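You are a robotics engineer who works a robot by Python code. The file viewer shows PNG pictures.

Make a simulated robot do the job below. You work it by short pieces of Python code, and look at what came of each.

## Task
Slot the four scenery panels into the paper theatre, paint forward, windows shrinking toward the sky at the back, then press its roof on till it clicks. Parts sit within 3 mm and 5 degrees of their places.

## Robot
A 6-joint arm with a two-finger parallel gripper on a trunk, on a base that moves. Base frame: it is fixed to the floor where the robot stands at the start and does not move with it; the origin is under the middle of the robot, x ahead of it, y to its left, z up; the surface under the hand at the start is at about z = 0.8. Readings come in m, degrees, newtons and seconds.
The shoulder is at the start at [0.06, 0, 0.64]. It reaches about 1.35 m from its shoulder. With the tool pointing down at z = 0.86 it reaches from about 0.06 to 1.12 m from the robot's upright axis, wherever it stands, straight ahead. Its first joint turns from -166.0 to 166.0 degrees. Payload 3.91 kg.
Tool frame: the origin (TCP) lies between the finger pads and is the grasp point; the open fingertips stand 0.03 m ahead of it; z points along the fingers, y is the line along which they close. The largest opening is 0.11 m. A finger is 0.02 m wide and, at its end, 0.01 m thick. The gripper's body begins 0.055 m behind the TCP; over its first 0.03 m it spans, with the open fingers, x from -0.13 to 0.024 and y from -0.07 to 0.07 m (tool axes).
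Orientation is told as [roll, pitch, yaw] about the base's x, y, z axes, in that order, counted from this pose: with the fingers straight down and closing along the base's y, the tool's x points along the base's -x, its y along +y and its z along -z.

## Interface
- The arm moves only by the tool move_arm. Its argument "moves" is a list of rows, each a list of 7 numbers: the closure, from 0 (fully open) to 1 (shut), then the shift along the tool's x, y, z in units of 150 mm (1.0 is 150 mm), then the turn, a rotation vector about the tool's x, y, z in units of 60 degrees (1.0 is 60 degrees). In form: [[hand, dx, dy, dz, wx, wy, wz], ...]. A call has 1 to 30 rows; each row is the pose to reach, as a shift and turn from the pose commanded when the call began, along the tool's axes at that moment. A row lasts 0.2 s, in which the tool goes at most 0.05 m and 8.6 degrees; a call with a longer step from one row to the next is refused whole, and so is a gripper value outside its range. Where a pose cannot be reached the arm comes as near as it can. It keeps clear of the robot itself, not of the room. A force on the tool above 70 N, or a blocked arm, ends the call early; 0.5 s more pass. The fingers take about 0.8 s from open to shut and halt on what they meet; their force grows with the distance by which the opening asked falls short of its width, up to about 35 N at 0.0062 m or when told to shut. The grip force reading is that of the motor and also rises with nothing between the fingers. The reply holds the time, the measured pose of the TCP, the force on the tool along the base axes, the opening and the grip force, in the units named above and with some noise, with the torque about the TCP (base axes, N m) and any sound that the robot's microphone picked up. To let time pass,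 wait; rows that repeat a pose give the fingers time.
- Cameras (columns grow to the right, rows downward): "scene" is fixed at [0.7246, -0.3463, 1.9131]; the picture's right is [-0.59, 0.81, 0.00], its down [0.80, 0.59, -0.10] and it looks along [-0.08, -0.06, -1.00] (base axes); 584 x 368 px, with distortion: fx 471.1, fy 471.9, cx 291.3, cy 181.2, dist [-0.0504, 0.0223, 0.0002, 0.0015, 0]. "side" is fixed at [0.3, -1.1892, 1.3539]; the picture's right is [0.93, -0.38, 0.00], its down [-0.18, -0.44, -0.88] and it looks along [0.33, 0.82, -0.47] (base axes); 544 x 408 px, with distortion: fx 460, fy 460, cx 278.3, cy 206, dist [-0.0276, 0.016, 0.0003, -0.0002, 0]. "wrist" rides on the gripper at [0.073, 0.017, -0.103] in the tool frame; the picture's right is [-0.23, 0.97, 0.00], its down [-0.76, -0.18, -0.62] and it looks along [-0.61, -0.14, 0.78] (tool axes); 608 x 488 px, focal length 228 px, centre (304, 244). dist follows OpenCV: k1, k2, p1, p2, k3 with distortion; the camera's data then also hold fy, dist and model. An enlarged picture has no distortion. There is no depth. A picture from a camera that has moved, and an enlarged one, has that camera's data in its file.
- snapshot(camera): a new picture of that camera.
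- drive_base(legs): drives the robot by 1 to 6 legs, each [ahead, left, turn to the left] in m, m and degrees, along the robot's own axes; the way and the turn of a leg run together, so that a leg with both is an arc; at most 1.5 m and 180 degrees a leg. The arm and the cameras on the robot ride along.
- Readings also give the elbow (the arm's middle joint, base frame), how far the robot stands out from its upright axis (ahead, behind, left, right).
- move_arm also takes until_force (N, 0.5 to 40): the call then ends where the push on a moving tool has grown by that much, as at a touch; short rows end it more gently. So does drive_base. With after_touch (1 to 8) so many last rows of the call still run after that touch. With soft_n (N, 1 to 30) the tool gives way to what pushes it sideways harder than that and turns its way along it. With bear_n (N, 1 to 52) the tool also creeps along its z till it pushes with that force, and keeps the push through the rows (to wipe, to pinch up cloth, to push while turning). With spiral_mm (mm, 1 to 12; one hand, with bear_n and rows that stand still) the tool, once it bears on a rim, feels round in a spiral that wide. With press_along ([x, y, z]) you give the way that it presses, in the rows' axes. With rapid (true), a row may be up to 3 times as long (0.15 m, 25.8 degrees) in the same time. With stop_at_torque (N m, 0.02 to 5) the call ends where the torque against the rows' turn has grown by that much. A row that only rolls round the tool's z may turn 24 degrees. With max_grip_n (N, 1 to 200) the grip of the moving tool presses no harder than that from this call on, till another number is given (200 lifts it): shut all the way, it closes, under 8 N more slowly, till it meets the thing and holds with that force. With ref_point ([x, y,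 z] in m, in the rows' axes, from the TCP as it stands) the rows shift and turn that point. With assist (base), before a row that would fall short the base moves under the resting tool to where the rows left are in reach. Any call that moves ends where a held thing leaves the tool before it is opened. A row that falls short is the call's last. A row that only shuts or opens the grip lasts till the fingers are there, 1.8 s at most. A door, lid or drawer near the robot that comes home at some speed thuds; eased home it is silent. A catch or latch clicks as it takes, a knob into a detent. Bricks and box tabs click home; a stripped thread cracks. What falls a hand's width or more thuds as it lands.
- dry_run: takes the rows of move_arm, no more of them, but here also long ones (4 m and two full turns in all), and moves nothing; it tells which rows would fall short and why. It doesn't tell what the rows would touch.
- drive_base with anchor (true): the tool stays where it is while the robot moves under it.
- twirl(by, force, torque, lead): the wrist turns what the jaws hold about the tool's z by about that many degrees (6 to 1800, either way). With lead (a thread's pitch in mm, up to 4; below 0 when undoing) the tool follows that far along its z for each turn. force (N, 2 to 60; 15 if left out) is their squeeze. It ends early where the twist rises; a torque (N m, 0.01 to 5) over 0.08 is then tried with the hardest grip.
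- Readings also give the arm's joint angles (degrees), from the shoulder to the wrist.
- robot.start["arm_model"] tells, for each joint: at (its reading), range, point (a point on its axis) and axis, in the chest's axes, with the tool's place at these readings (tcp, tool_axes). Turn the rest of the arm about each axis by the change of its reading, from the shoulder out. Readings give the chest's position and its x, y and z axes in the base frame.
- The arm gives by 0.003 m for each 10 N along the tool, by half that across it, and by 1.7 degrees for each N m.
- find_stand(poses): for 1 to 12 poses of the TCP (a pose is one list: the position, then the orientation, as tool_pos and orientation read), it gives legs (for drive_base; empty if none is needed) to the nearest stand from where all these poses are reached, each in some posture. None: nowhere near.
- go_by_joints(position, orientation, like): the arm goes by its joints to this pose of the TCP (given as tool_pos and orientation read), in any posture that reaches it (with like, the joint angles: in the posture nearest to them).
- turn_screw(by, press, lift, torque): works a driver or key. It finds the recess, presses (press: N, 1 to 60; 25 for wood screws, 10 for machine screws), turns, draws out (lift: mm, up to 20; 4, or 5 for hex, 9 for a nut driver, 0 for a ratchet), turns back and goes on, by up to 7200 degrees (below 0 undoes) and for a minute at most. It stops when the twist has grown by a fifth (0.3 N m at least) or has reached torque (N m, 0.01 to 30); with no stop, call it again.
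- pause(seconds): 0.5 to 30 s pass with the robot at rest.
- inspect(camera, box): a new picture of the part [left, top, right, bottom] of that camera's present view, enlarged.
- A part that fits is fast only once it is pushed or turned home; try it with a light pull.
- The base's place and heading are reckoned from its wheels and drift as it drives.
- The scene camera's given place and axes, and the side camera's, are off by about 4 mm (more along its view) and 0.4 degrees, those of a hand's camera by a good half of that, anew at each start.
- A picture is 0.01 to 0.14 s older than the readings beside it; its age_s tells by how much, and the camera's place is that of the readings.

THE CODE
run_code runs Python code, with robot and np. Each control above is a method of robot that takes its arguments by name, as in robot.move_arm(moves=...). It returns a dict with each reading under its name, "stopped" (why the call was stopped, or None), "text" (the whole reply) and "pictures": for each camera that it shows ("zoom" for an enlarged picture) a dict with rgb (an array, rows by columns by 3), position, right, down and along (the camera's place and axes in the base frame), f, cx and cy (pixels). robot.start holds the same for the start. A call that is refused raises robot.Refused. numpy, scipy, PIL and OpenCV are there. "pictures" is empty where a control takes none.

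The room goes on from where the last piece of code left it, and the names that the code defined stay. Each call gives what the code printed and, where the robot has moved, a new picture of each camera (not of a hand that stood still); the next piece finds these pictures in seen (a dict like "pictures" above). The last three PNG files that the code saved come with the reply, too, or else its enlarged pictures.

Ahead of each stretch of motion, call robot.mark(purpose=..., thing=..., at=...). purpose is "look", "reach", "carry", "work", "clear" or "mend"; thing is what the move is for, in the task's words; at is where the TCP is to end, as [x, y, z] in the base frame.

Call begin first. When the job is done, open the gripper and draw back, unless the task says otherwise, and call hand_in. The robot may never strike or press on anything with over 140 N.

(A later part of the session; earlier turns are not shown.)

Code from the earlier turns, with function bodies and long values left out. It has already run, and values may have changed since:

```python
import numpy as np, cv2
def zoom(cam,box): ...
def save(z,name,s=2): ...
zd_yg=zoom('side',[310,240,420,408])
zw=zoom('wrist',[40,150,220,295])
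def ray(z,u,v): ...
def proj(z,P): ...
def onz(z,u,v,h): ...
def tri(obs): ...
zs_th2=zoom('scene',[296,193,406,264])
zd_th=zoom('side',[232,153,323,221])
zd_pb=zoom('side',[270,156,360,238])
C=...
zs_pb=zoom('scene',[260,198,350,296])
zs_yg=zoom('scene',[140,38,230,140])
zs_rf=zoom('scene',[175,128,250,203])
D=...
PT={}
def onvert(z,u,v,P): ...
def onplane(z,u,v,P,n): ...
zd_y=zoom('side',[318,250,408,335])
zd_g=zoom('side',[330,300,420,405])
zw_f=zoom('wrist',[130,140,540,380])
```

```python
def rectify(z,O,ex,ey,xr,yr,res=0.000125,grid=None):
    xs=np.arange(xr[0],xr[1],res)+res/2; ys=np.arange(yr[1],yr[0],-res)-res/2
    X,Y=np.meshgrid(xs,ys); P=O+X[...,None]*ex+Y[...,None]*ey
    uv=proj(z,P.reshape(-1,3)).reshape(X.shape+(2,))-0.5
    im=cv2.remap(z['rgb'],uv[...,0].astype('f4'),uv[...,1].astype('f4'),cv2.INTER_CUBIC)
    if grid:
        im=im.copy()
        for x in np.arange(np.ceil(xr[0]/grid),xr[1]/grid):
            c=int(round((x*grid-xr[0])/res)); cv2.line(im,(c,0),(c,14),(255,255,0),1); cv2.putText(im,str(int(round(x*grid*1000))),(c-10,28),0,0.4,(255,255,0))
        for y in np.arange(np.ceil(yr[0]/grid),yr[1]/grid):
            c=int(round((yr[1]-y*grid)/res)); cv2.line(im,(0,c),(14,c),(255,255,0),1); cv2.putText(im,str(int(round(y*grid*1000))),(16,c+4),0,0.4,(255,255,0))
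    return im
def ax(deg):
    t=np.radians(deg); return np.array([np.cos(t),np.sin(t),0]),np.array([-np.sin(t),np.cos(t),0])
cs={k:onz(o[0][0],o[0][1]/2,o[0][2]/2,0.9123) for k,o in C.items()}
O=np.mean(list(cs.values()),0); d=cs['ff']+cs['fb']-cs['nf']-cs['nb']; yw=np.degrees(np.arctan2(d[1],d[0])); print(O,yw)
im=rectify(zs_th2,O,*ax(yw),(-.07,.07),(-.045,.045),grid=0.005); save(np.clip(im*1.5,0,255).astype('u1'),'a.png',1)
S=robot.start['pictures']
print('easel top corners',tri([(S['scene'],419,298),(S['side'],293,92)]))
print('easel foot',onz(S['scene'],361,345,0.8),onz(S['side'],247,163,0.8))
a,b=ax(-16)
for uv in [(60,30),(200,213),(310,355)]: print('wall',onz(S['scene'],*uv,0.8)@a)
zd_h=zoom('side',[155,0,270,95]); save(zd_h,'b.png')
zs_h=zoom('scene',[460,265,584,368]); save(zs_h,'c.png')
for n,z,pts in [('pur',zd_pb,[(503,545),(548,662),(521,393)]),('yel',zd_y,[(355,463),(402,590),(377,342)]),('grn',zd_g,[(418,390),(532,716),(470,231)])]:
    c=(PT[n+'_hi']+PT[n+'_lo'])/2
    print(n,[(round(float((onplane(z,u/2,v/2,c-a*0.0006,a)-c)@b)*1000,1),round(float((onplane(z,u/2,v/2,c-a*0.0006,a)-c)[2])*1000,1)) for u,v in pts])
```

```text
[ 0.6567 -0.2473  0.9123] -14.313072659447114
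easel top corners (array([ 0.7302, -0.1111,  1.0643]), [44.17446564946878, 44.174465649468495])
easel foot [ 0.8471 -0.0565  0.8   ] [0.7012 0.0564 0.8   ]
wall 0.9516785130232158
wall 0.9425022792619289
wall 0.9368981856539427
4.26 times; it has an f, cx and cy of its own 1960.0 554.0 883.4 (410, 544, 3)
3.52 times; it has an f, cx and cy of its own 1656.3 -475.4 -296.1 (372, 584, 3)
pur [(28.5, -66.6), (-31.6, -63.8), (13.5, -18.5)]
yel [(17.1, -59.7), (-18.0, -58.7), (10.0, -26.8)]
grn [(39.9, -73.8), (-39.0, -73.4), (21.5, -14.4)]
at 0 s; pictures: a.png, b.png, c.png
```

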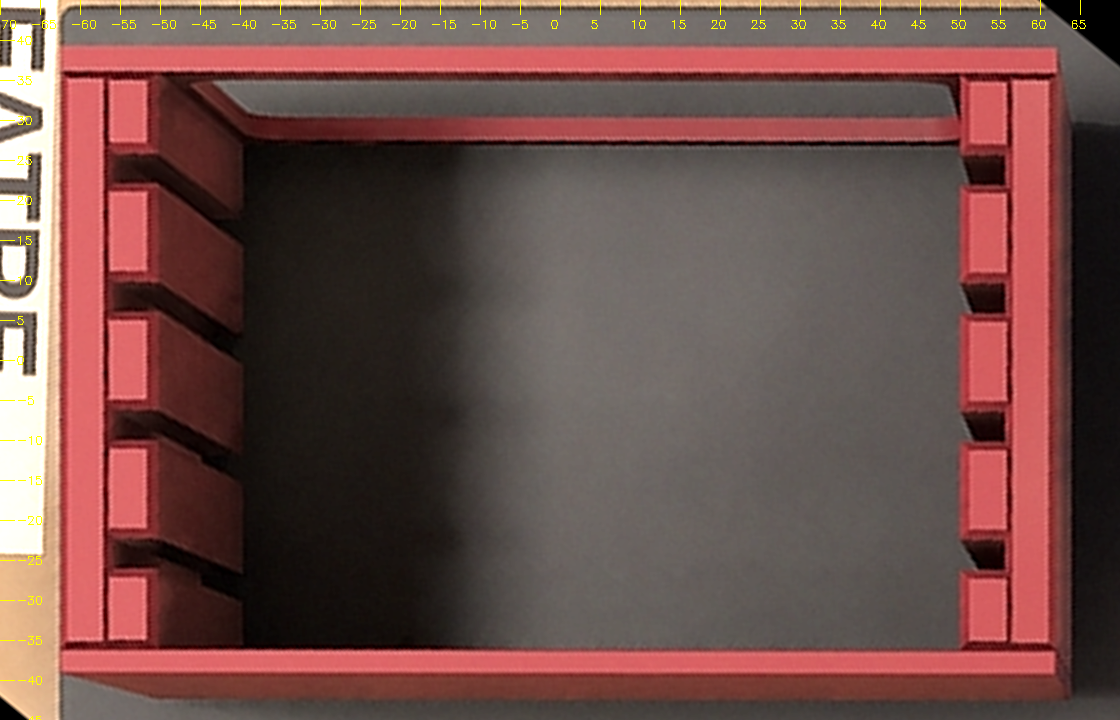

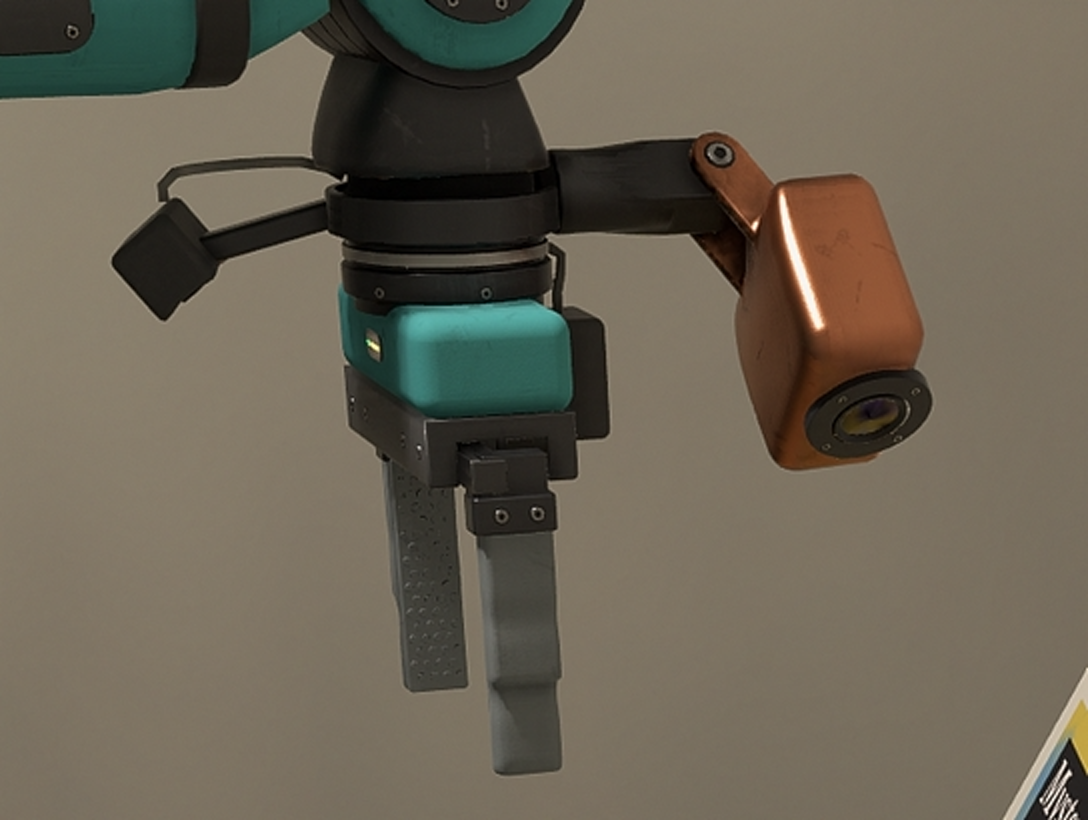

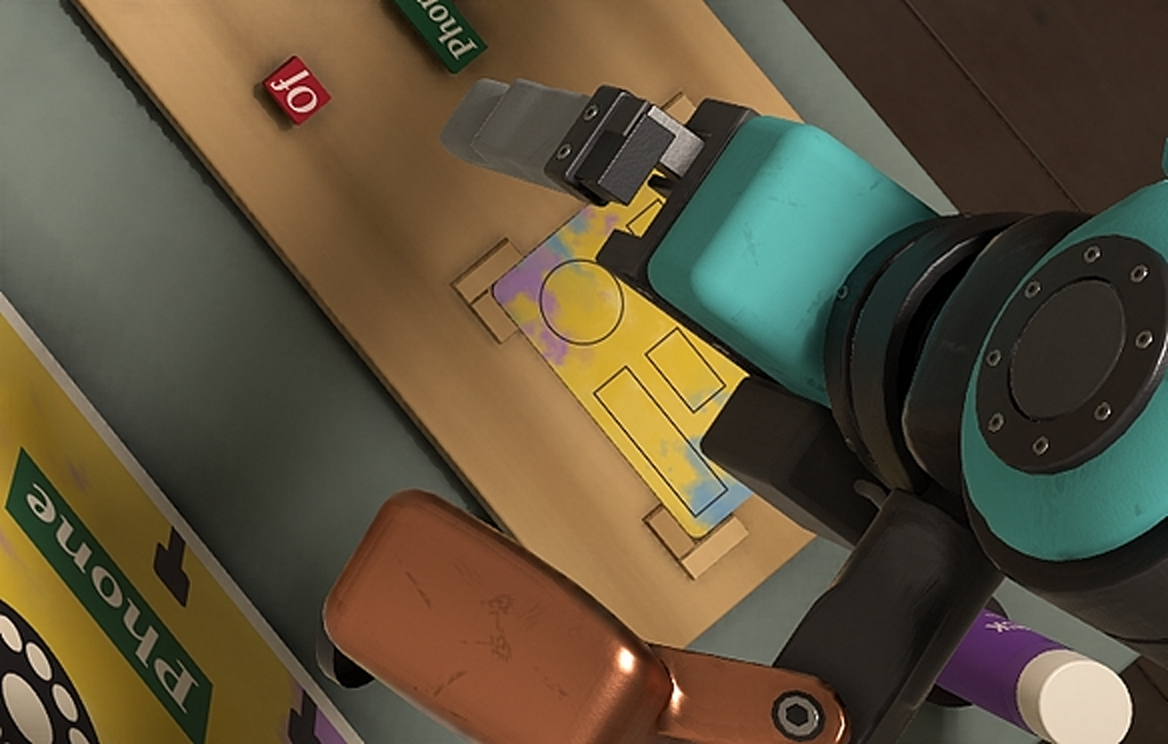

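```python
from scipy.spatial.transform import Rotation as Rot
R0=np.diag([-1.,1,-1])
def RR(rpy): return Rot.from_euler('xyz',rpy,degrees=True).as_matrix()@R0
last=robot.start; LOG=[robot.start]
def pose(r=None):
    r=r or last; return np.array(r['tool_pos'],float),RR(r['orientation'])
def gc(gap): return float(np.clip(1-gap/0.11,0,1))
def row(p,R,g,base=None):
    p0,Rb=base or pose()
    return [g]+list(Rb.T@(p-p0)/0.15)+list(np.degrees(Rot.from_matrix(Rb.T@R).as_rotvec())/60)
def plan(wps,g0,vmax=0.04,wmax=7.8,blend=0.5,ramp=3):
    # wps: list of (pos, rpy, closure); corners are rounded; returns list of (p,rpy,g)
    X=[np.r_[last['tool_pos'],last['orientation'],g0]]+[np.r_[p,o,g] for p,o,g in wps]
    def L(d): return np.maximum(np.linalg.norm(d[...,:3],axis=-1)/vmax,np.linalg.norm(d[...,3:6],axis=-1)/wmax)
    pts=[X[0]]
    for i in range(1,len(X)-1):
        l0,l1=L(X[i]-X[i-1]),L(X[i+1]-X[i]); m=blend*min(l0,l1)
        A=X[i]+(X[i-1]-X[i])*m/l0; B=X[i]+(X[i+1]-X[i])*m/l1
        pts+=[(1-t)**2*A+2*t*(1-t)*X[i]+t*t*B for t in np.linspace(0,1,30)]
    pts=np.array(pts+[X[-1]]); s=np.r_[0,np.cumsum(L(np.diff(pts,axis=0)))]
    n=1
    while True:
        k=np.arange(n); v=np.minimum(1,np.minimum((k+0.7)/ramp,(n-k-0.5)/ramp))
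        if v.sum()>=s[-1]: break
        n+=1
    si=np.cumsum(v)/v.sum()*s[-1]
    Y=np.array([np.interp(si,s,pts[:,j]) for j in range(7)]).T
    return [(y[:3],y[3:6],float(np.clip(y[6],0,1))) for y in Y]
def rows(pl): return [row(p,RR(o),g) for p,o,g in pl]
def run(rw,**kw):
    global last
    r=robot.move_arm(moves=[[float(x) for x in q] for q in rw],**kw); last=r; LOG.append(r)
    print('\n'.join(l for l in r['text'].split('\n') if not l.startswith(('elbow','stands','chest'))))
    return r
print('easel foot',onz(S['scene'],419,298,0.8)@np.c_[a,b]); e=onplane(S['side'],293,92,b*0.185,b); print('easel top',e@a,e[2])
print(zw['position'],zw_f['position'],zw['right'],zw_f['right'])
blue=np.array([0.7600,-0.2342,0.893])
ab=lambda x,y,z: a*x+b*y+np.array([0,0,z])
G18=gc(0.018)
pl=plan([(ab(0.66,0.03,1.055),[0,0,42],0.5),(blue+[0,0,0.11],[0,0,74],G18),(blue+[0,0,0.06],[0,0,74],G18)],0.0)
for p,o,g in pl: print(np.r_[p@a,p@b,p[2]],o,round(g,2))
print(robot.dry_run(moves=rows(pl))['text'])
print(robot.find_stand(poses=[[0.6,-0.795,0.91,0,0,74],[0.6,-0.795,1.05,0,0,74],[0.718,-0.585,0.85,0,0,74],[0.659,-0.247,0.93,0,0,-14.4]]))
```

```text
easel foot [0.6566 0.1783]
easel top 0.7890026536968865 1.031349669918061
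[0.5179 0.0818 1.1796] [0.5179 0.0818 1.1796] [ 0.2273  0.9739 -0.0012] [ 0.2273  0.9739 -0.0012]
[0.5545 0.2163 1.0776] [0.     0.192  1.6711] 0.02
[0.5651 0.1976 1.0753] [0.     0.1727 5.7296] 0.07
[0.582  0.1678 1.0717] [ 0.      0.142  12.1755] 0.14
[0.6007 0.1347 1.0677] [ 0.      0.1079 19.3375] 0.23
[0.6195 0.1016 1.0637] [ 0.      0.0738 26.4996] 0.32
[0.6402 0.0703 1.0586] [ 0.      0.0429 33.8788] 0.4
[0.664  0.0446 1.0515] [ 0.      0.0203 41.3336] 0.49
[0.6907 0.0244 1.0426] [ 0.      0.0062 48.7885] 0.57
[0.7202 0.0098 1.0318] [ 0.      0.0002 56.2434] 0.65
[ 0.7516 -0.0009  1.0197] [ 0.      0.     63.6983] 0.73
[ 0.783  -0.0116  1.0063] [ 0.      0.     71.1326] 0.81
[ 0.7951 -0.0156  0.9785] [ 0.      0.     73.9983] 0.84
[ 0.7951 -0.0156  0.9594] [ 0.  0. 74.] 0.84
[ 0.7951 -0.0156  0.953 ] [ 0.  0. 74.] 0.84
every row is in reach
{'stopped': None, 'text': 'legs: [[0.0, -0.3, 0.0]]', 'legs': [[0.0, -0.3, 0.0]], 'pictures': {}}
at 0 s; pictures: scene, wrist, side
```

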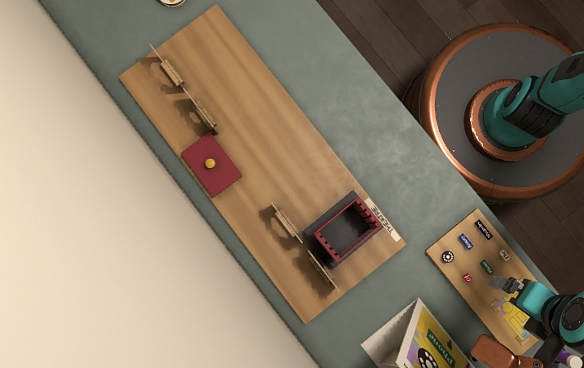

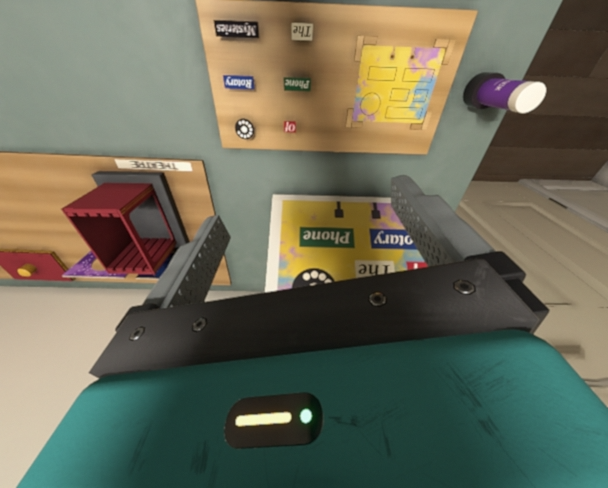

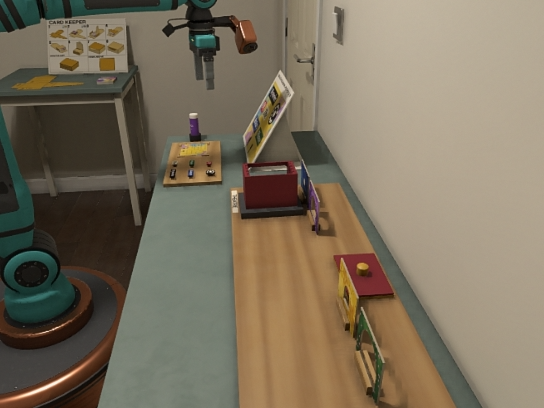

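```python
for P in [[0.6,-0.795,0.91,0,0,74],[0.6,-0.795,0.96,0,0,74],[0.6,-0.795,1.0,0,0,74],[0.6,-0.795,1.05,0,0,74],[0.635,-0.669,0.91,0,0,74],[0.635,-0.669,1.03,0,0,74],[0.718,-0.585,0.85,0,0,74],[0.659,-0.247,0.93,0,0,-14.4]]:
    print(P,robot.find_stand(poses=[P])['text'],'|',robot.dry_run(moves=[row(np.array(P[:3]),RR(P[3:]),0)])['text'].split('\nat')[0])
```

```text
[0.6, -0.795, 0.91, 0, 0, 74] legs: [[0.0, -0.225, 0.0]] | every row is in reach
[0.6, -0.795, 0.96, 0, 0, 74] legs: [[0.0, -0.3, 0.0]] | every row is in reach
[0.6, -0.795, 1.0, 0, 0, 74] legs: [[0.0, -0.3, 0.0]] | every row is in reach
[0.6, -0.795, 1.05, 0, 0, 74] legs: [[0.0, -0.3, 0.0]] | every row is in reach
[0.635, -0.669, 0.91, 0, 0, 74] legs: [[0.075, -0.075, 0.0]] | every row is in reach
[0.635, -0.669, 1.03, 0, 0, 74] legs: [[0.0, -0.3, 0.0]] | every row is in reach
[0.718, -0.585, 0.85, 0, 0, 74] legs: [[0.075, -0.075, 0.0]] | every row is in reach
[0.659, -0.247, 0.93, 0, 0, -14.4] legs: [] | every row is in reach
at 0 s; pictures: scene, wrist, side
```

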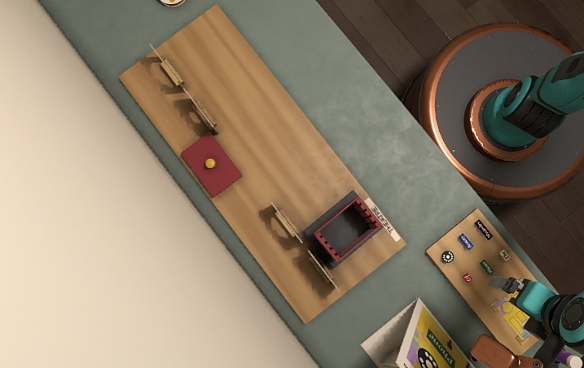

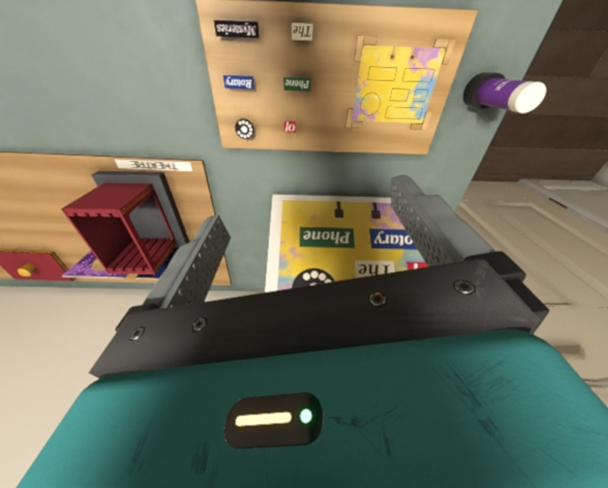

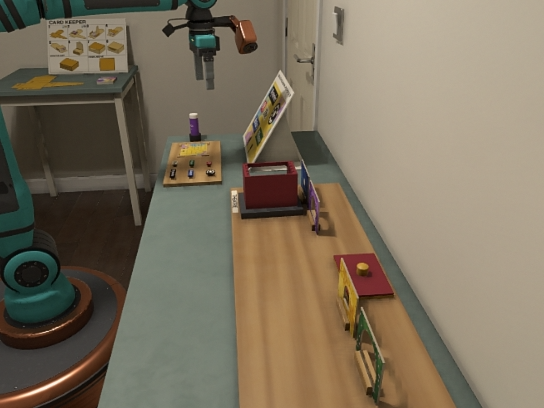

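```python
robot.mark(purpose='reach',thing='sky scenery panel (blue)',at=[0.760,-0.234,0.913])
r=run(rows(pl)); r1=r
w1=zoom('wrist',[200,40,608,368]); save(w1,'a.png')
d1=zoom('side',[255,95,365,205]); save(d1,'b.png')
w1b=zoom('wrist',[240,60,400,290]); save(w1b,'c.png')
print(w1['position'],r['pictures']['wrist']['position'])
```

```text
time: 4.0
tool_pos: [0.7591, -0.2347, 0.9563]
orientation: [-0.3, -0.1, 74.2]
wrist_force: [0.0, 0.3, 0.6]
moment: [-0.01, -0.01, 0.03]
finger_gap: 0.0179
finger_force: 0.1
joint angles: [18.6, 13.5, 0.0, 85.6, 0.1, 80.3, -92.7]
joints allow a turn about the tool's z of: [260.0, -80.0]
robot x, y, heading: [0.0028, 0.0008, -0.1]
1.49 times; it has an f, cx and cy of its own 339.6 155.7 303.5 (488, 608, 3)
3.71 times; it has an f, cx and cy of its own 1708.2 153.8 413.2 (410, 544, 3)
2.12 times; it has an f, cx and cy of its own 484.3 270.1 390.4 (488, 608, 3)
Traceback (most recent call last):
  File "code9", line 7, in <module>
    print(w1['position'],r['pictures']['wrist']['position'])
                         ~~~~~~~~~~~~~^^^^^^^^^
KeyError: 'wrist'
at 4 s; pictures: scene, wrist, side, a.png, b.png, c.png
```

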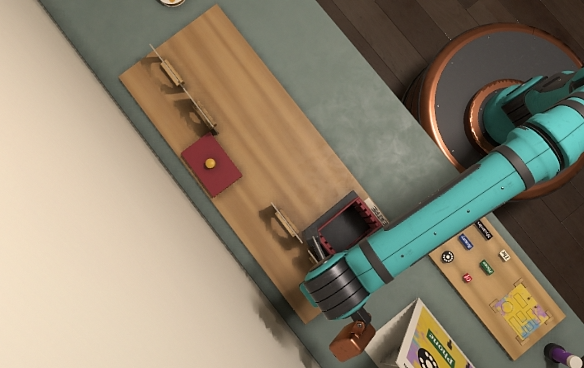

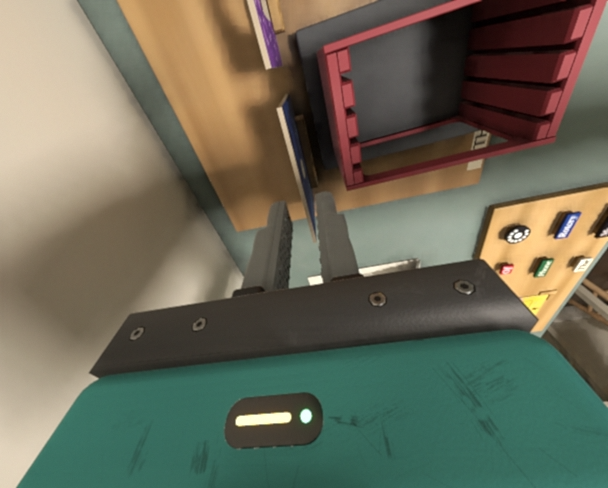

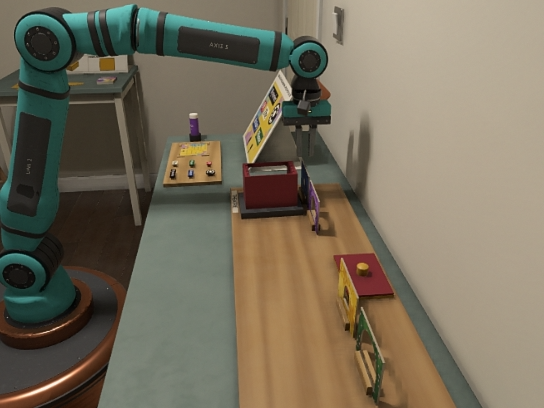

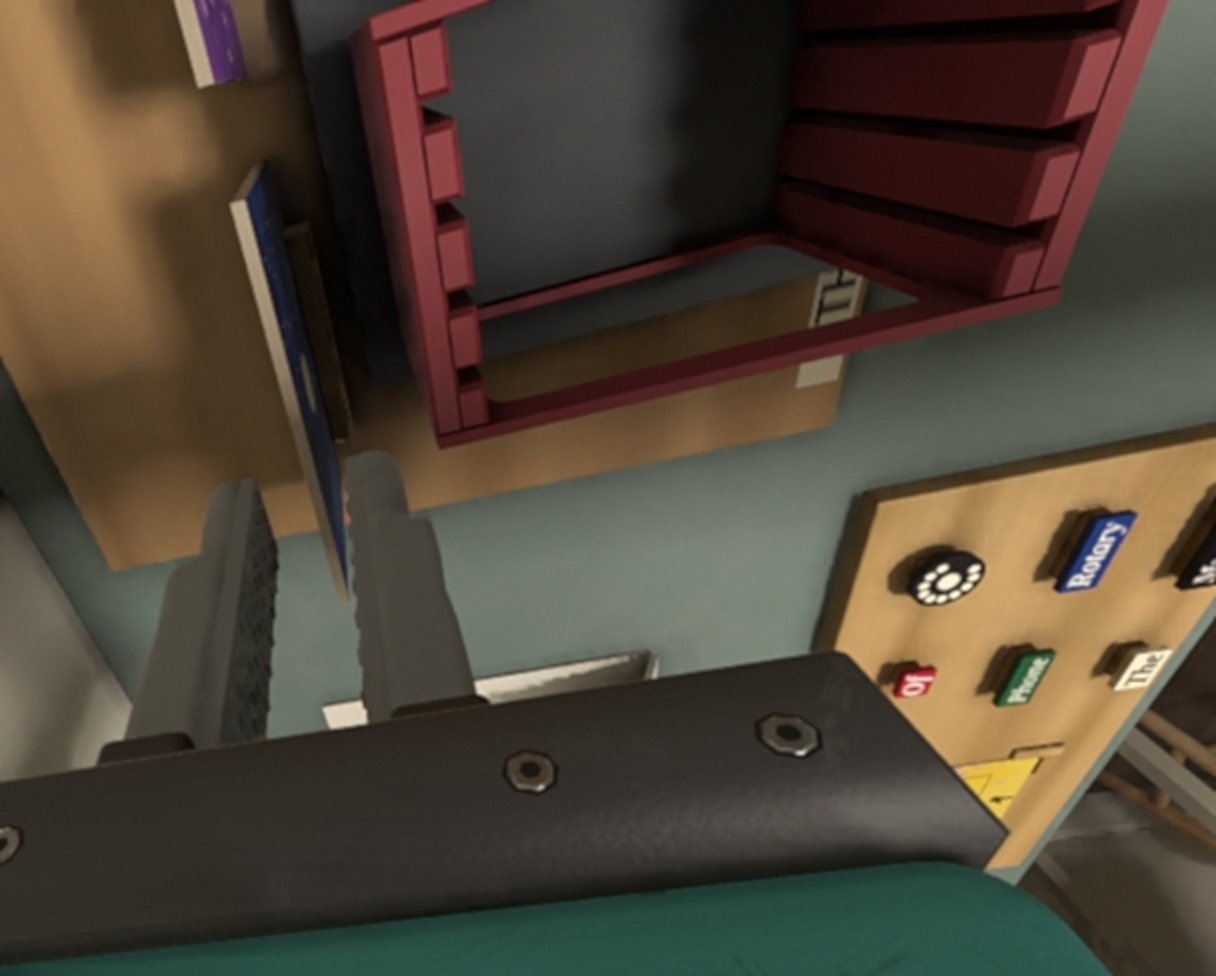

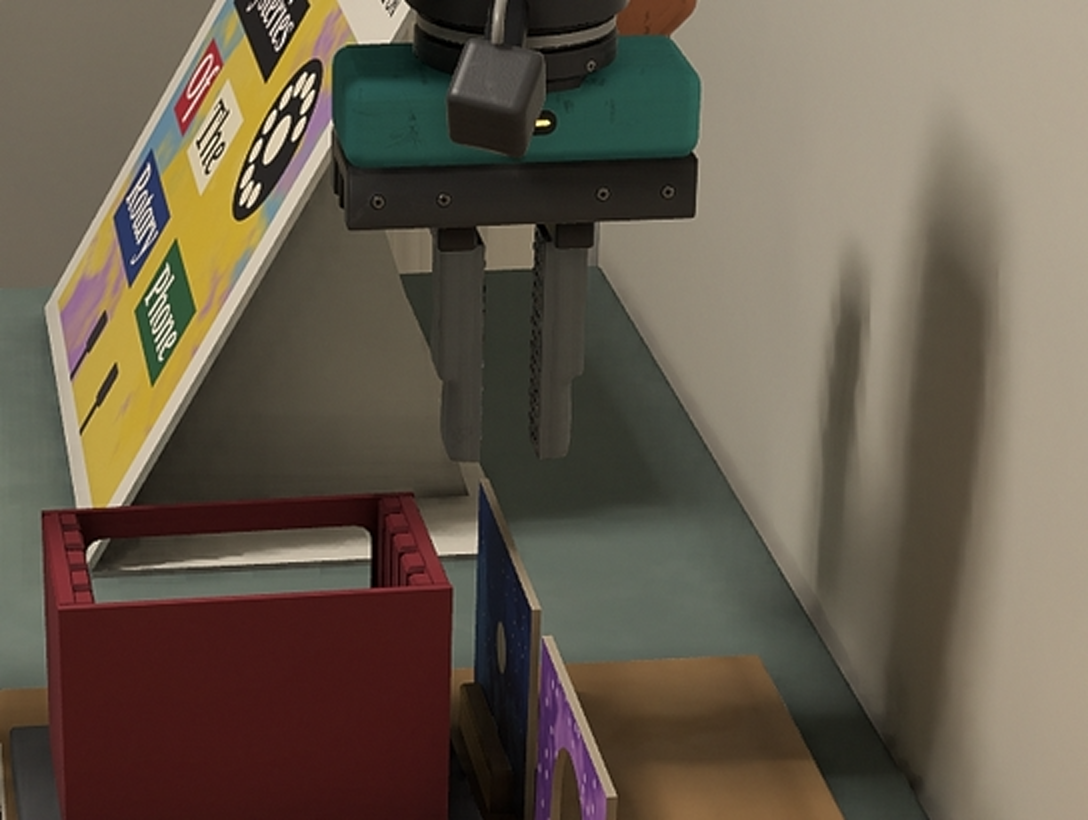

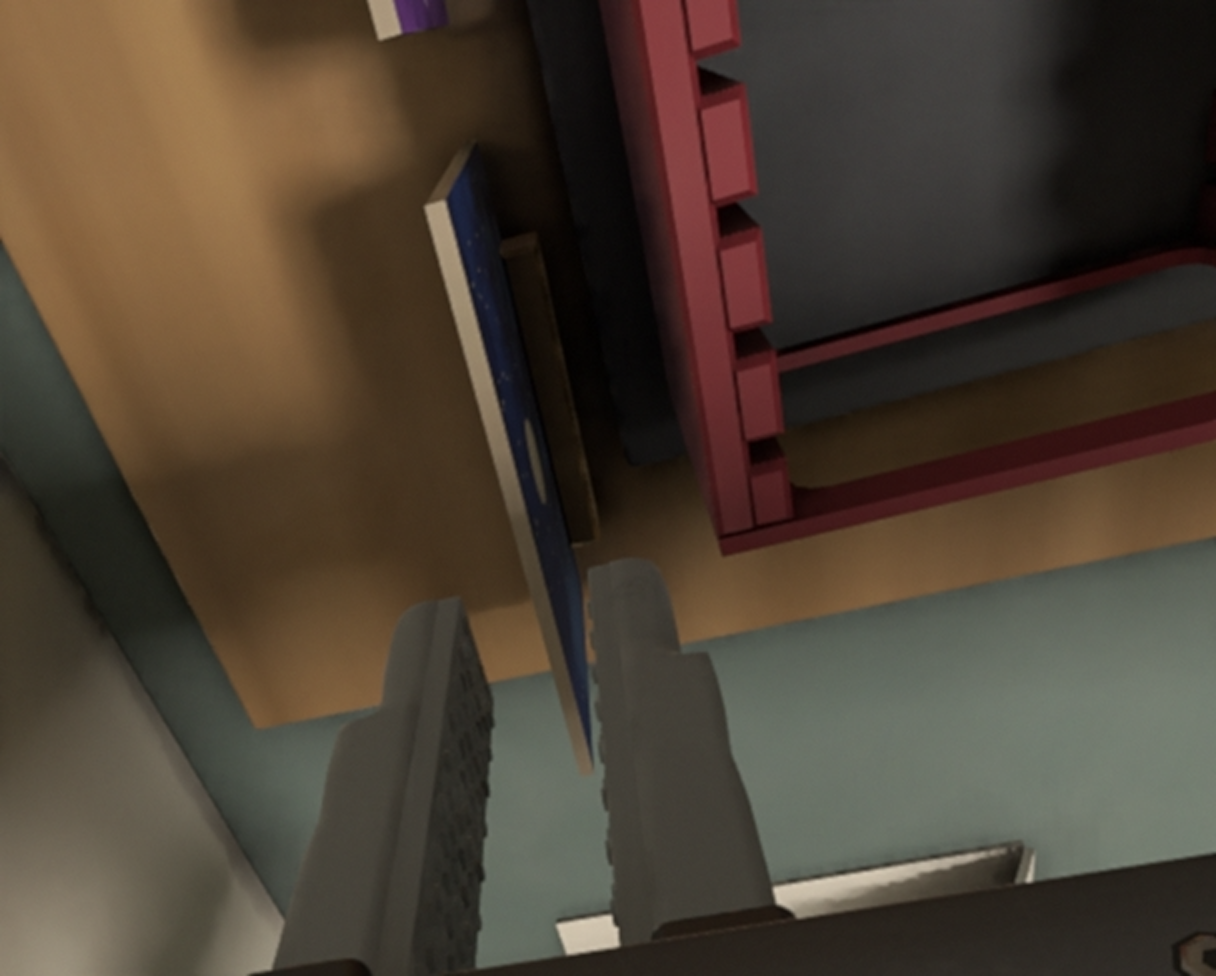

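```python
s1=seen
w1c=zoom('wrist',[300,0,608,247]); save(w1c,'a.png')
d1b=zoom('side',[262,105,352,173]); save(d1b,'b.png')
w1d=zoom('wrist',[255,180,355,260]); save(np.clip(w1d['rgb']*1.5,0,255).astype('u1'),'c.png')
print(w1['position'],s1['wrist']['position'],w1c['position'], r1['tool_pos'], r1['orientation'])
for rr,z in [(robot.start,zw),(r1,w1),(r1,s1['wrist'])]:
    p,R=pose(rr); print(R.T@(z['position']-p),R.T@z['right'],R.T@z['along'])
```

```text
1.97 times; it has an f, cx and cy of its own 450.6 7.9 481.7 (488, 608, 3)
6.01 times; it has an f, cx and cy of its own 2762.7 99.2 607.8 (410, 544, 3)
6.08 times; it has an f, cx and cy of its own 1387.8 297.9 389.9 (488, 608, 3)
[ 0.7224 -0.3001  1.0581] [ 0.7224 -0.3001  1.0581] [ 0.7224 -0.3001  1.0581] [0.7591, -0.2347, 0.9563] [-0.3, -0.1, 74.2]
[ 0.0731  0.0181 -0.1008] [-0.2273  0.9739  0.0004] [-0.6073 -0.1421  0.7817]
[ 0.0727  0.017  -0.102 ] [-0.2294  0.9734 -0.0008] [-0.6068 -0.1425  0.7819]
[ 0.0727  0.017  -0.102 ] [-0.2294  0.9734 -0.0008] [-0.6068 -0.1425  0.7819]
at 4 s; pictures: a.png, b.png, c.png
```

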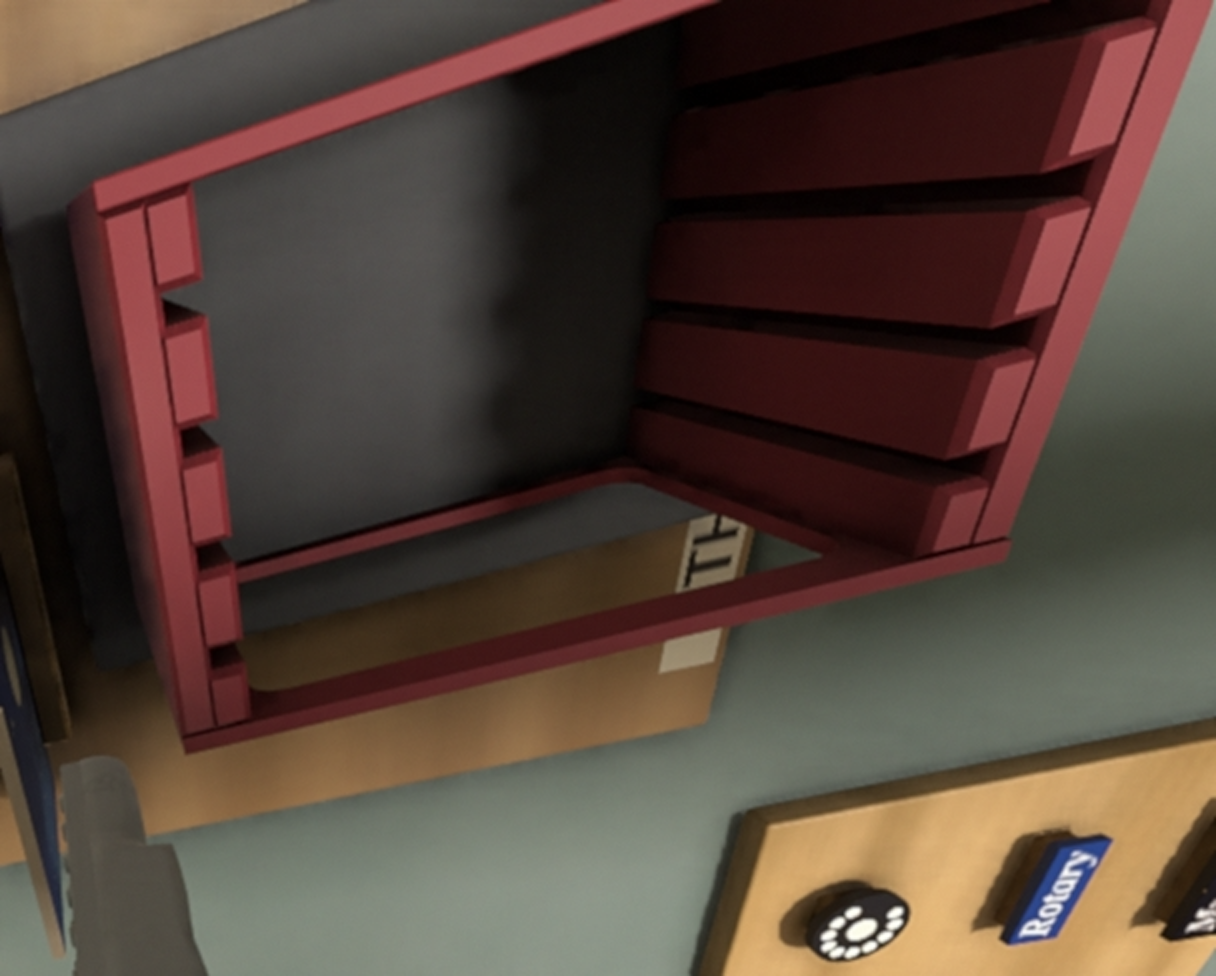

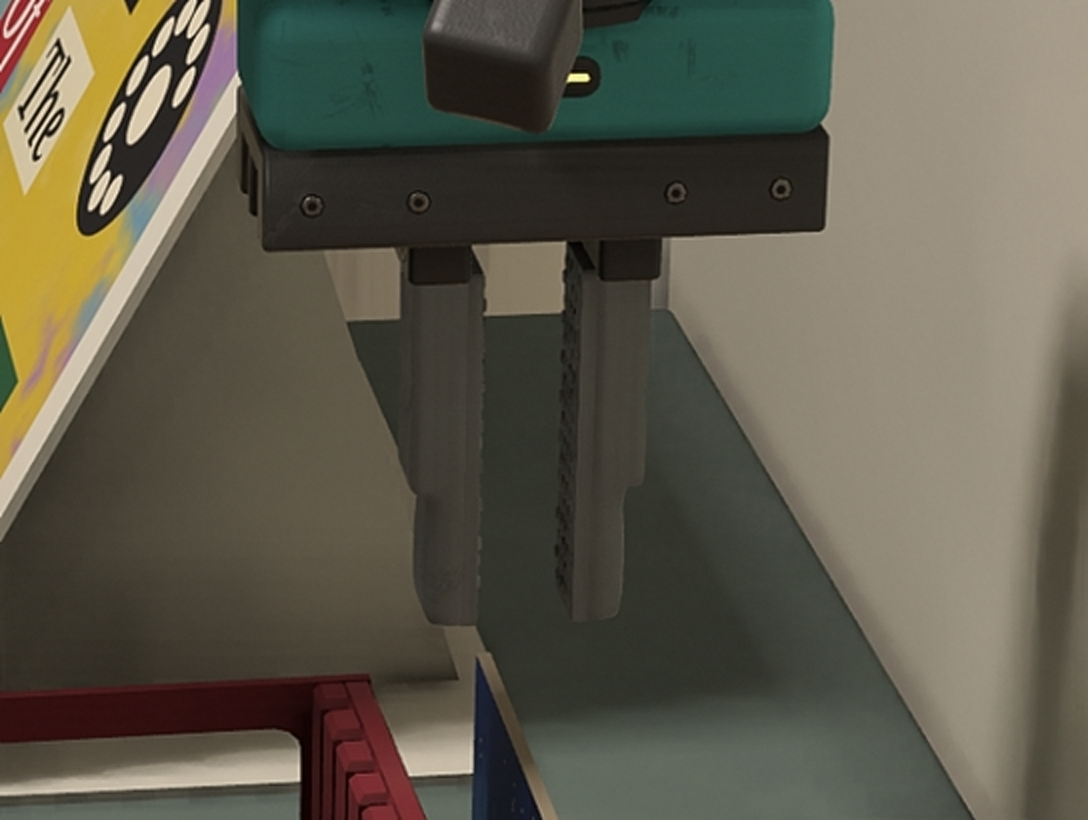

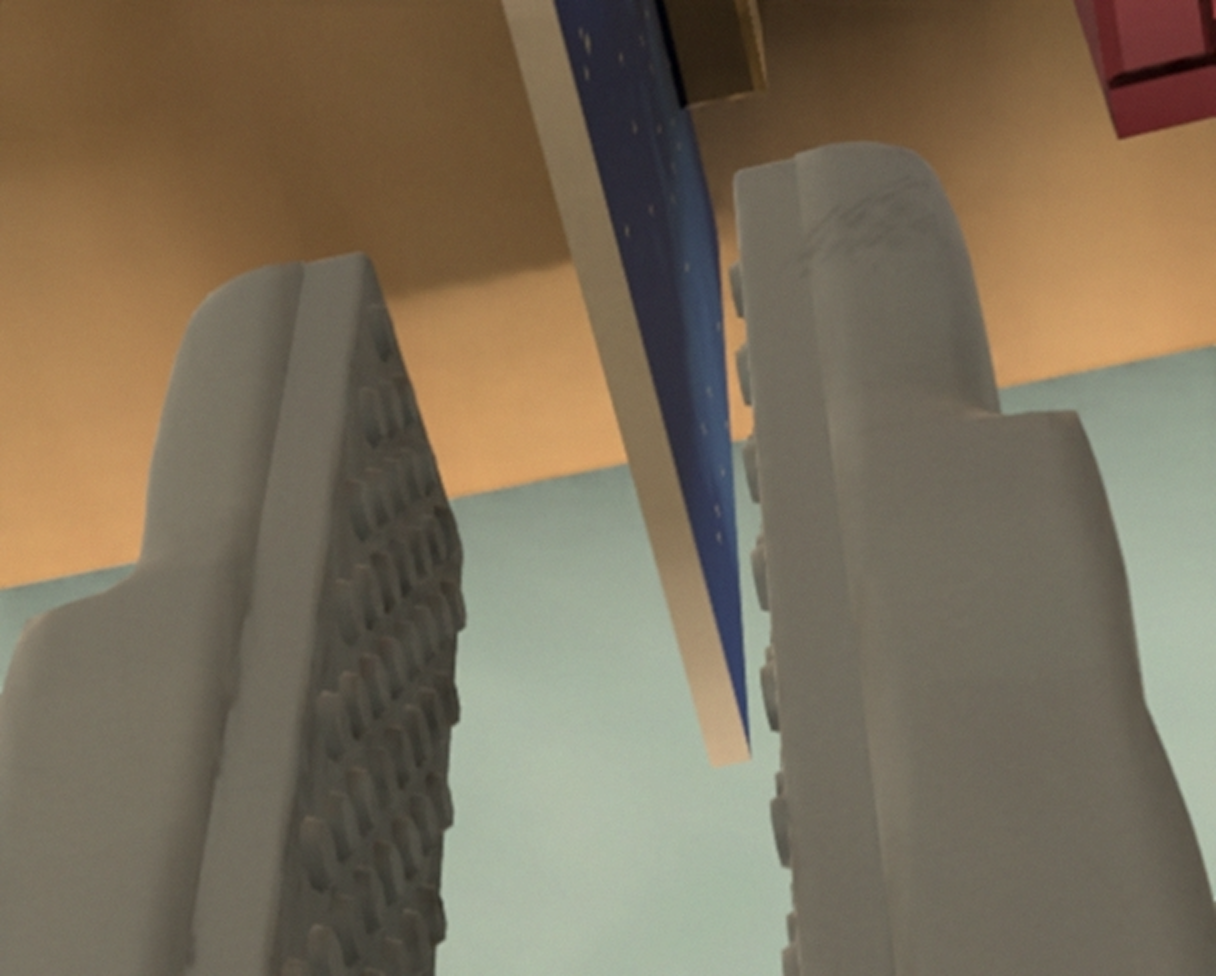

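```python
from scipy.optimize import least_squares
def camR(z):
    M=np.c_[z['right'],z['down'],z['along']]; U,_,V=np.linalg.svd(M); return U@V
def ex(v): return Rot.from_rotvec(v).as_matrix()
Rm0=Rot.from_matrix([pose(robot.start)[1].T@camR(zw),pose(r1)[1].T@camR(w1)]).mean().as_matrix(); tm0=np.array([.0729,.0171,-.1026])
POSES=[(robot.start,zw),(r1,w1)]
OBS=[]
def add(cam,k,z,pts,s=2,sig=0.8):
    for n,(u,v) in pts.items(): OBS.append((cam,k,n,(u/s-z['cx'])/z['f'],(v/s-z['cy'])/z['f'],sig/z['f']))
def which(z): return 'scene' if z['position'][2]>1.8 else 'side' if z['position'][1]<-1.1 else 'wrist'
for n,o in {**C,**D}.items():
    for z,u,v in o: add(which(z),0,z,{n:(u,v)})
add('wrist',0,zw_f,{'s-2':(21,706),'s-1':(206,679),'s+1':(734,604),'s+2':(991,568),'f-n':(261,355),'f-f':(299,421),'f+n':(775,244),'dial':(339,99),'of':(474,93),'bd_ff':(300,561)})
add('side',0,zd_h,{'s-2':(419,451),'s-1':(402,440),'s+1':(366,413),'s+2':(353,406),'f+n':(406,691),'f+f':(467,687)})
add('side',1,d1b,{'s+2':(312,205),'s+1':(419,201),'s-1':(676,192),'s-2':(781,189),'f+n':(476,624),'f-n':(573,620)})
add('wrist',1,w1d,{'f-n':(364,252),'f-f':(461,530),'f+n':(735,171),'blue_hi':(732,763),'ff':(1118,138)},sig=2)
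add('wrist',1,w1c,{'fb':(93,182),'nf':(1006,560),'lab_ff':(659,673),'lab_nf':(713,662),'bd_nf':(706,722),'dial':(861,930)})
add('wrist',1,w1b,{'blue_lo':(435,203),'pur_hi':(391,37),'blue_lo_b':(471,144),'bd_ff':(258,728)})
add('wrist',1,w1,{'of':(916,683)})
add('wrist',0,zw,{'lab_ff':(1027,142),'lab_nf':(1016,84),'lab_nb':(504,63),'lab_fb':(528,122),'bd_nf':(1097,72),'nb_b':(436,221),'nf_b':(757,226)})
add('scene',0,zs_th2,{'lab_ff':(1058,511),'lab_nf':(1105,473),'lab_nb':(767,46),'lab_fb':(719,83),'bd_nf':(1165,537)})
add('scene',0,zs_h,{'of':(296,89)})
add('side',0,zd_th,{'lab_ff':(56,452),'lab_fb':(74,712),'lab_nb':(5,715),'nb_b':(167,676),'fb_b':(778,637)})
add('side',0,zd_pb,{'bd_ff':(783,268),'pur_lo_b':(569,790),'blue_lo_b':(472,513)})
add('side',0,zd_y,{'yel_hi':(338,73),'yel_lo':(494,462),'rf_nf':(260,51),'rf_ff':(648,29),'rf_fb':(839,417)})
add('side',0,zd_g,{'grn_hi':(436,53),'grn_lo':(612,489),'yel_lo_b':(376,298)})
add('scene',0,zs_rf,{'rf_nb':(556,36)})
dg=np.radians(1)
PAR={'scene':(np.zeros(6),[.004,.004,.008]+[.4*dg]*3),'side':(np.zeros(6),[.004,.006,.005]+[.4*dg]*3),'mount':(np.zeros(6),[.0025]*3+[.25*dg]*3),
 'th':(np.array([.659,-.247,.912,-14.3*dg,.062,.039,.085]),[1]*7),'pan':(np.array([.893,.055,.083]),[1]*3),
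 'screw':(np.array([.024,.027,.049,-.065]),[1]*4),'fin':(np.array([.009,.001,.03]),[.002,.002,.0005]),
 'rf':(np.array([.718,-.585,.8195,-16*dg,.042,.065]),[1]*6),'zb':(np.array([.81]),[1]),
 'knob':(PT['knob'],[1]*3),'dial':(np.array([.6,0,.82]),[1]*3),'of':(np.array([.6,.08,.82]),[1]*3)}
for n in ['blue','pur','yel','grn']: PAR[n]=(np.r_[((PT[n+'_hi']+PT[n+'_lo'])/2)[:2],-16*dg,0],[1,1,1,.001])
for n in ['lab_ff','lab_nf','lab_nb','lab_fb','bd_nf','bd_ff']: PAR[n]=(np.array([.6,-.2]),[1,1])
def toolpose(q,k):
    p,R=pose(POSES[k][0]); d=q['p%d'%k]; return p+d[:3],ex(d[3:])@R
def mount(q): return tm0+q['mount'][:3],ex(q['mount'][3:])@Rm0
FIX={c:(np.array(S[c]['position']),camR(S[c])) for c in ['scene','side']}
def campose(q,cam,k):
    if cam=='wrist':
        p,R=toolpose(q,k); t,M=mount(q); return p+R@t,R@M
    return FIX[cam][0]+q[cam][:3],ex(q[cam][3:])@FIX[cam][1]
def point(q,n,k):
    if n[0] in 'sf' and n[1] in '+-':
        p,R=toolpose(q,k); sg=1 if n[1]=='+' else -1
        if n[0]=='s': s=q['screw']; return p+R@[s[0],sg*s[int(n[2])],s[3]]
        f=q['fin']; return p+R@[f[0]*(1 if n[2]=='n' else -1),sg*(POSES[k][0]['finger_gap']/2+f[1]),f[2]]
    w=n.split('_')
    if w[0] in C or w[0]=='rf':
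        t=q['th'] if w[0] in C else q['rf']; c=w[0] if w[0] in C else w[1]; A,B=ax(np.degrees(t[3]))
        return t[:3]+A*t[4]*(1 if c[0]=='f' else -1)+B*t[5]*(1 if c[1]=='f' else -1)-np.array([0,0,t[6] if w[-1]=='b' else 0])
    if w[0] in ['blue','pur','yel','grn']:
        t=q[w[0]]; A,B=ax(np.degrees(t[2])); P=np.r_[t[:2],q['pan'][0]]+B*q['pan'][1]*(1 if w[1]=='hi' else -1)
        return P+(A*t[3]-[0,0,q['pan'][2]] if w[-1]=='b' else 0)
    return q[n] if len(q[n])==3 else np.r_[q[n],q['zb']]
Q=None
def BA(show=True):
    global Q
    for k in range(len(POSES)): PAR.setdefault('p%d'%k,(np.zeros(6),[.0007]*3+[.12*dg]*3))
    keys=list(PAR); ix=np.cumsum([0]+[len(PAR[k][0]) for k in keys])
    x0=np.concatenate([PAR[k][0] for k in keys]); sg=np.concatenate([PAR[k][1] for k in keys])
    un=lambda x:{k:x[ix[i]:ix[i+1]] for i,k in enumerate(keys)}
    def f(x):
        q=un(x); res=[]; cp={}
        for cam,k,n,u,v,s in OBS:
            if (cam,k) not in cp: cp[cam,k]=campose(q,cam,k)
            o,R=cp[cam,k]; P=R.T@(point(q,n,k)-o); res+=[(P[0]/P[2]-u)/s,(P[1]/P[2]-v)/s]
        for k,(rr,z) in enumerate(POSES):
            p,R=toolpose(q,k); res+=list((p+R@tm0-z['position'])/.0007)+list(Rot.from_matrix(R@Rm0@camR(z).T).as_rotvec()/(.12*dg))
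        return np.r_[res,(x-x0)/sg]
    xi=np.concatenate([Q[k] if Q and k in Q else PAR[k][0] for k in keys])
    s=least_squares(f,xi,x_scale=np.minimum(sg,.005),loss='soft_l1',f_scale=2); Q=un(s.x); sd=un(np.sqrt(np.diag(np.linalg.inv(s.jac.T@s.jac))))
    e=s.fun[:2*len(OBS)].reshape(-1,2); print('rms',e.std())
    for o,x in zip(OBS,e):
        if np.abs(x).max()>1.8: print('  out',o[:3],x)
    if show:
        for k in keys:
            if k[:3] not in ('lab','bd_','dia','of'): print(k,Q[k],'+-',sd[k][:3])
BA()
```

```text
rms 0.7864132717777882
  out ('wrist', 0, 'nf') [-2.3606  0.1641]
  out ('wrist', 0, 'ff') [ 2.8208 -1.675 ]
  out ('wrist', 0, 'fb') [-3.8059  0.5557]
  out ('side', 0, 'yel_lo') [0.49   1.9544]
  out ('side', 0, 'f+n') [2.7965 0.2668]
  out ('wrist', 1, 'f-f') [-0.761   2.2372]
  out ('wrist', 1, 'blue_lo_b') [ 0.0246 -2.0727]
  out ('wrist', 0, 'bd_nf') [-2.3044  3.9054]
  out ('scene', 0, 'bd_nf') [ 1.9985 -0.3795]
scene [-0.001  -0.0008 -0.0045  0.0006 -0.005   0.0018] +- [0.0021 0.0018 0.0019]
side [ 0.0014 -0.0013 -0.0017  0.0003 -0.0021  0.0008] +- [0.002  0.0021 0.0016]
mount [ 0.0006  0.0007  0.0018  0.0001 -0.0003  0.003 ] +- [0.0003 0.0002 0.0006]
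th [ 0.6608 -0.248   0.9111 -0.2485  0.0619  0.0388  0.0853] +- [0.0005 0.0005 0.0007]
pan [0.8921 0.055  0.0835] +- [0.0008 0.0001 0.0004]
screw [ 0.023   0.0251  0.0458 -0.064 ] +- [0.0003 0.0001 0.0002]
fin [0.0093 0.0009 0.0299] +- [0.0002 0.0001 0.0005]
rf [ 0.722  -0.5838  0.8176 -0.2872  0.0423  0.0653] +- [0.0008 0.001  0.0008]
zb [0.8076] +- [0.0008]
knob [ 0.7221 -0.5842  0.8344] +- [0.0009 0.0011 0.0011]
blue [ 0.7616 -0.2354 -0.2749 -0.0001] +- [0.0005 0.0005 0.003 ]
pur [ 0.7263 -0.3606 -0.2768 -0.    ] +- [0.0006 0.0006 0.0032]
yel [ 0.6393 -0.6685 -0.2771  0.0001] +- [0.0009 0.0012 0.0033]
grn [ 0.6039 -0.7938 -0.2764 -0.    ] +- [0.0011 0.0014 0.0033]
p0 [-0.      0.0004 -0.0001  0.0002 -0.0011  0.0004] +- [0.0004 0.0005 0.0005]
p1 [ 0.0001  0.0002 -0.0008 -0.0007  0.0001 -0.0011] +- [0.0004 0.0005 0.0005]
at 4 s; pictures: none, as the robot has not moved
```

```python
def rows(pl,base=None): return [row(p,RR(o),g,base) for p,o,g in pl]
def rpy(R): return Rot.from_matrix(R@R0.T).as_euler('xyz',degrees=True)
def setest(p,R):
    global last
    last=dict(last); last['tool_pos']=list(p); last['orientation']=list(rpy(R))
setest(*toolpose(Q,1))
tg=np.r_[Q['blue'][:2],Q['pan'][0]+0.021]
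robot.mark(purpose='reach',thing='sky scenery panel (blue)',at=[float(x) for x in tg])
pl=plan([(tg,[0,0,74.2],G18)],G18,vmax=0.018,ramp=2)
r=run(rows(pl)); r2=r
w2=zoom('wrist',[220,90,400,330]); save(w2,'a.png')
d2=zoom('side',[262,120,352,200]); save(d2,'b.png')
```

```text
time: 5.4
tool_pos: [0.7612, -0.2336, 0.9134]
orientation: [-0.2, 0.0, 74.0]
wrist_force: [-0.7, 0.6, 0.0]
moment: [0.0, 0.01, -0.02]
finger_gap: 0.0179
finger_force: 0.1
joint angles: [18.5, 14.3, 0.0, 89.0, 0.1, 76.3, -92.6]
joints allow a turn about the tool's z of: [260.0, -80.0]
robot x, y, heading: [0.0028, 0.0008, -0.1]
2.03 times; it has an f, cx and cy of its own 464.1 291.8 313.1 (488, 608, 3)
5.11 times; it has an f, cx and cy of its own 2351.6 124.9 440.2 (410, 544, 3)
at 5 s; pictures: scene, wrist, side, a.png, b.png
```

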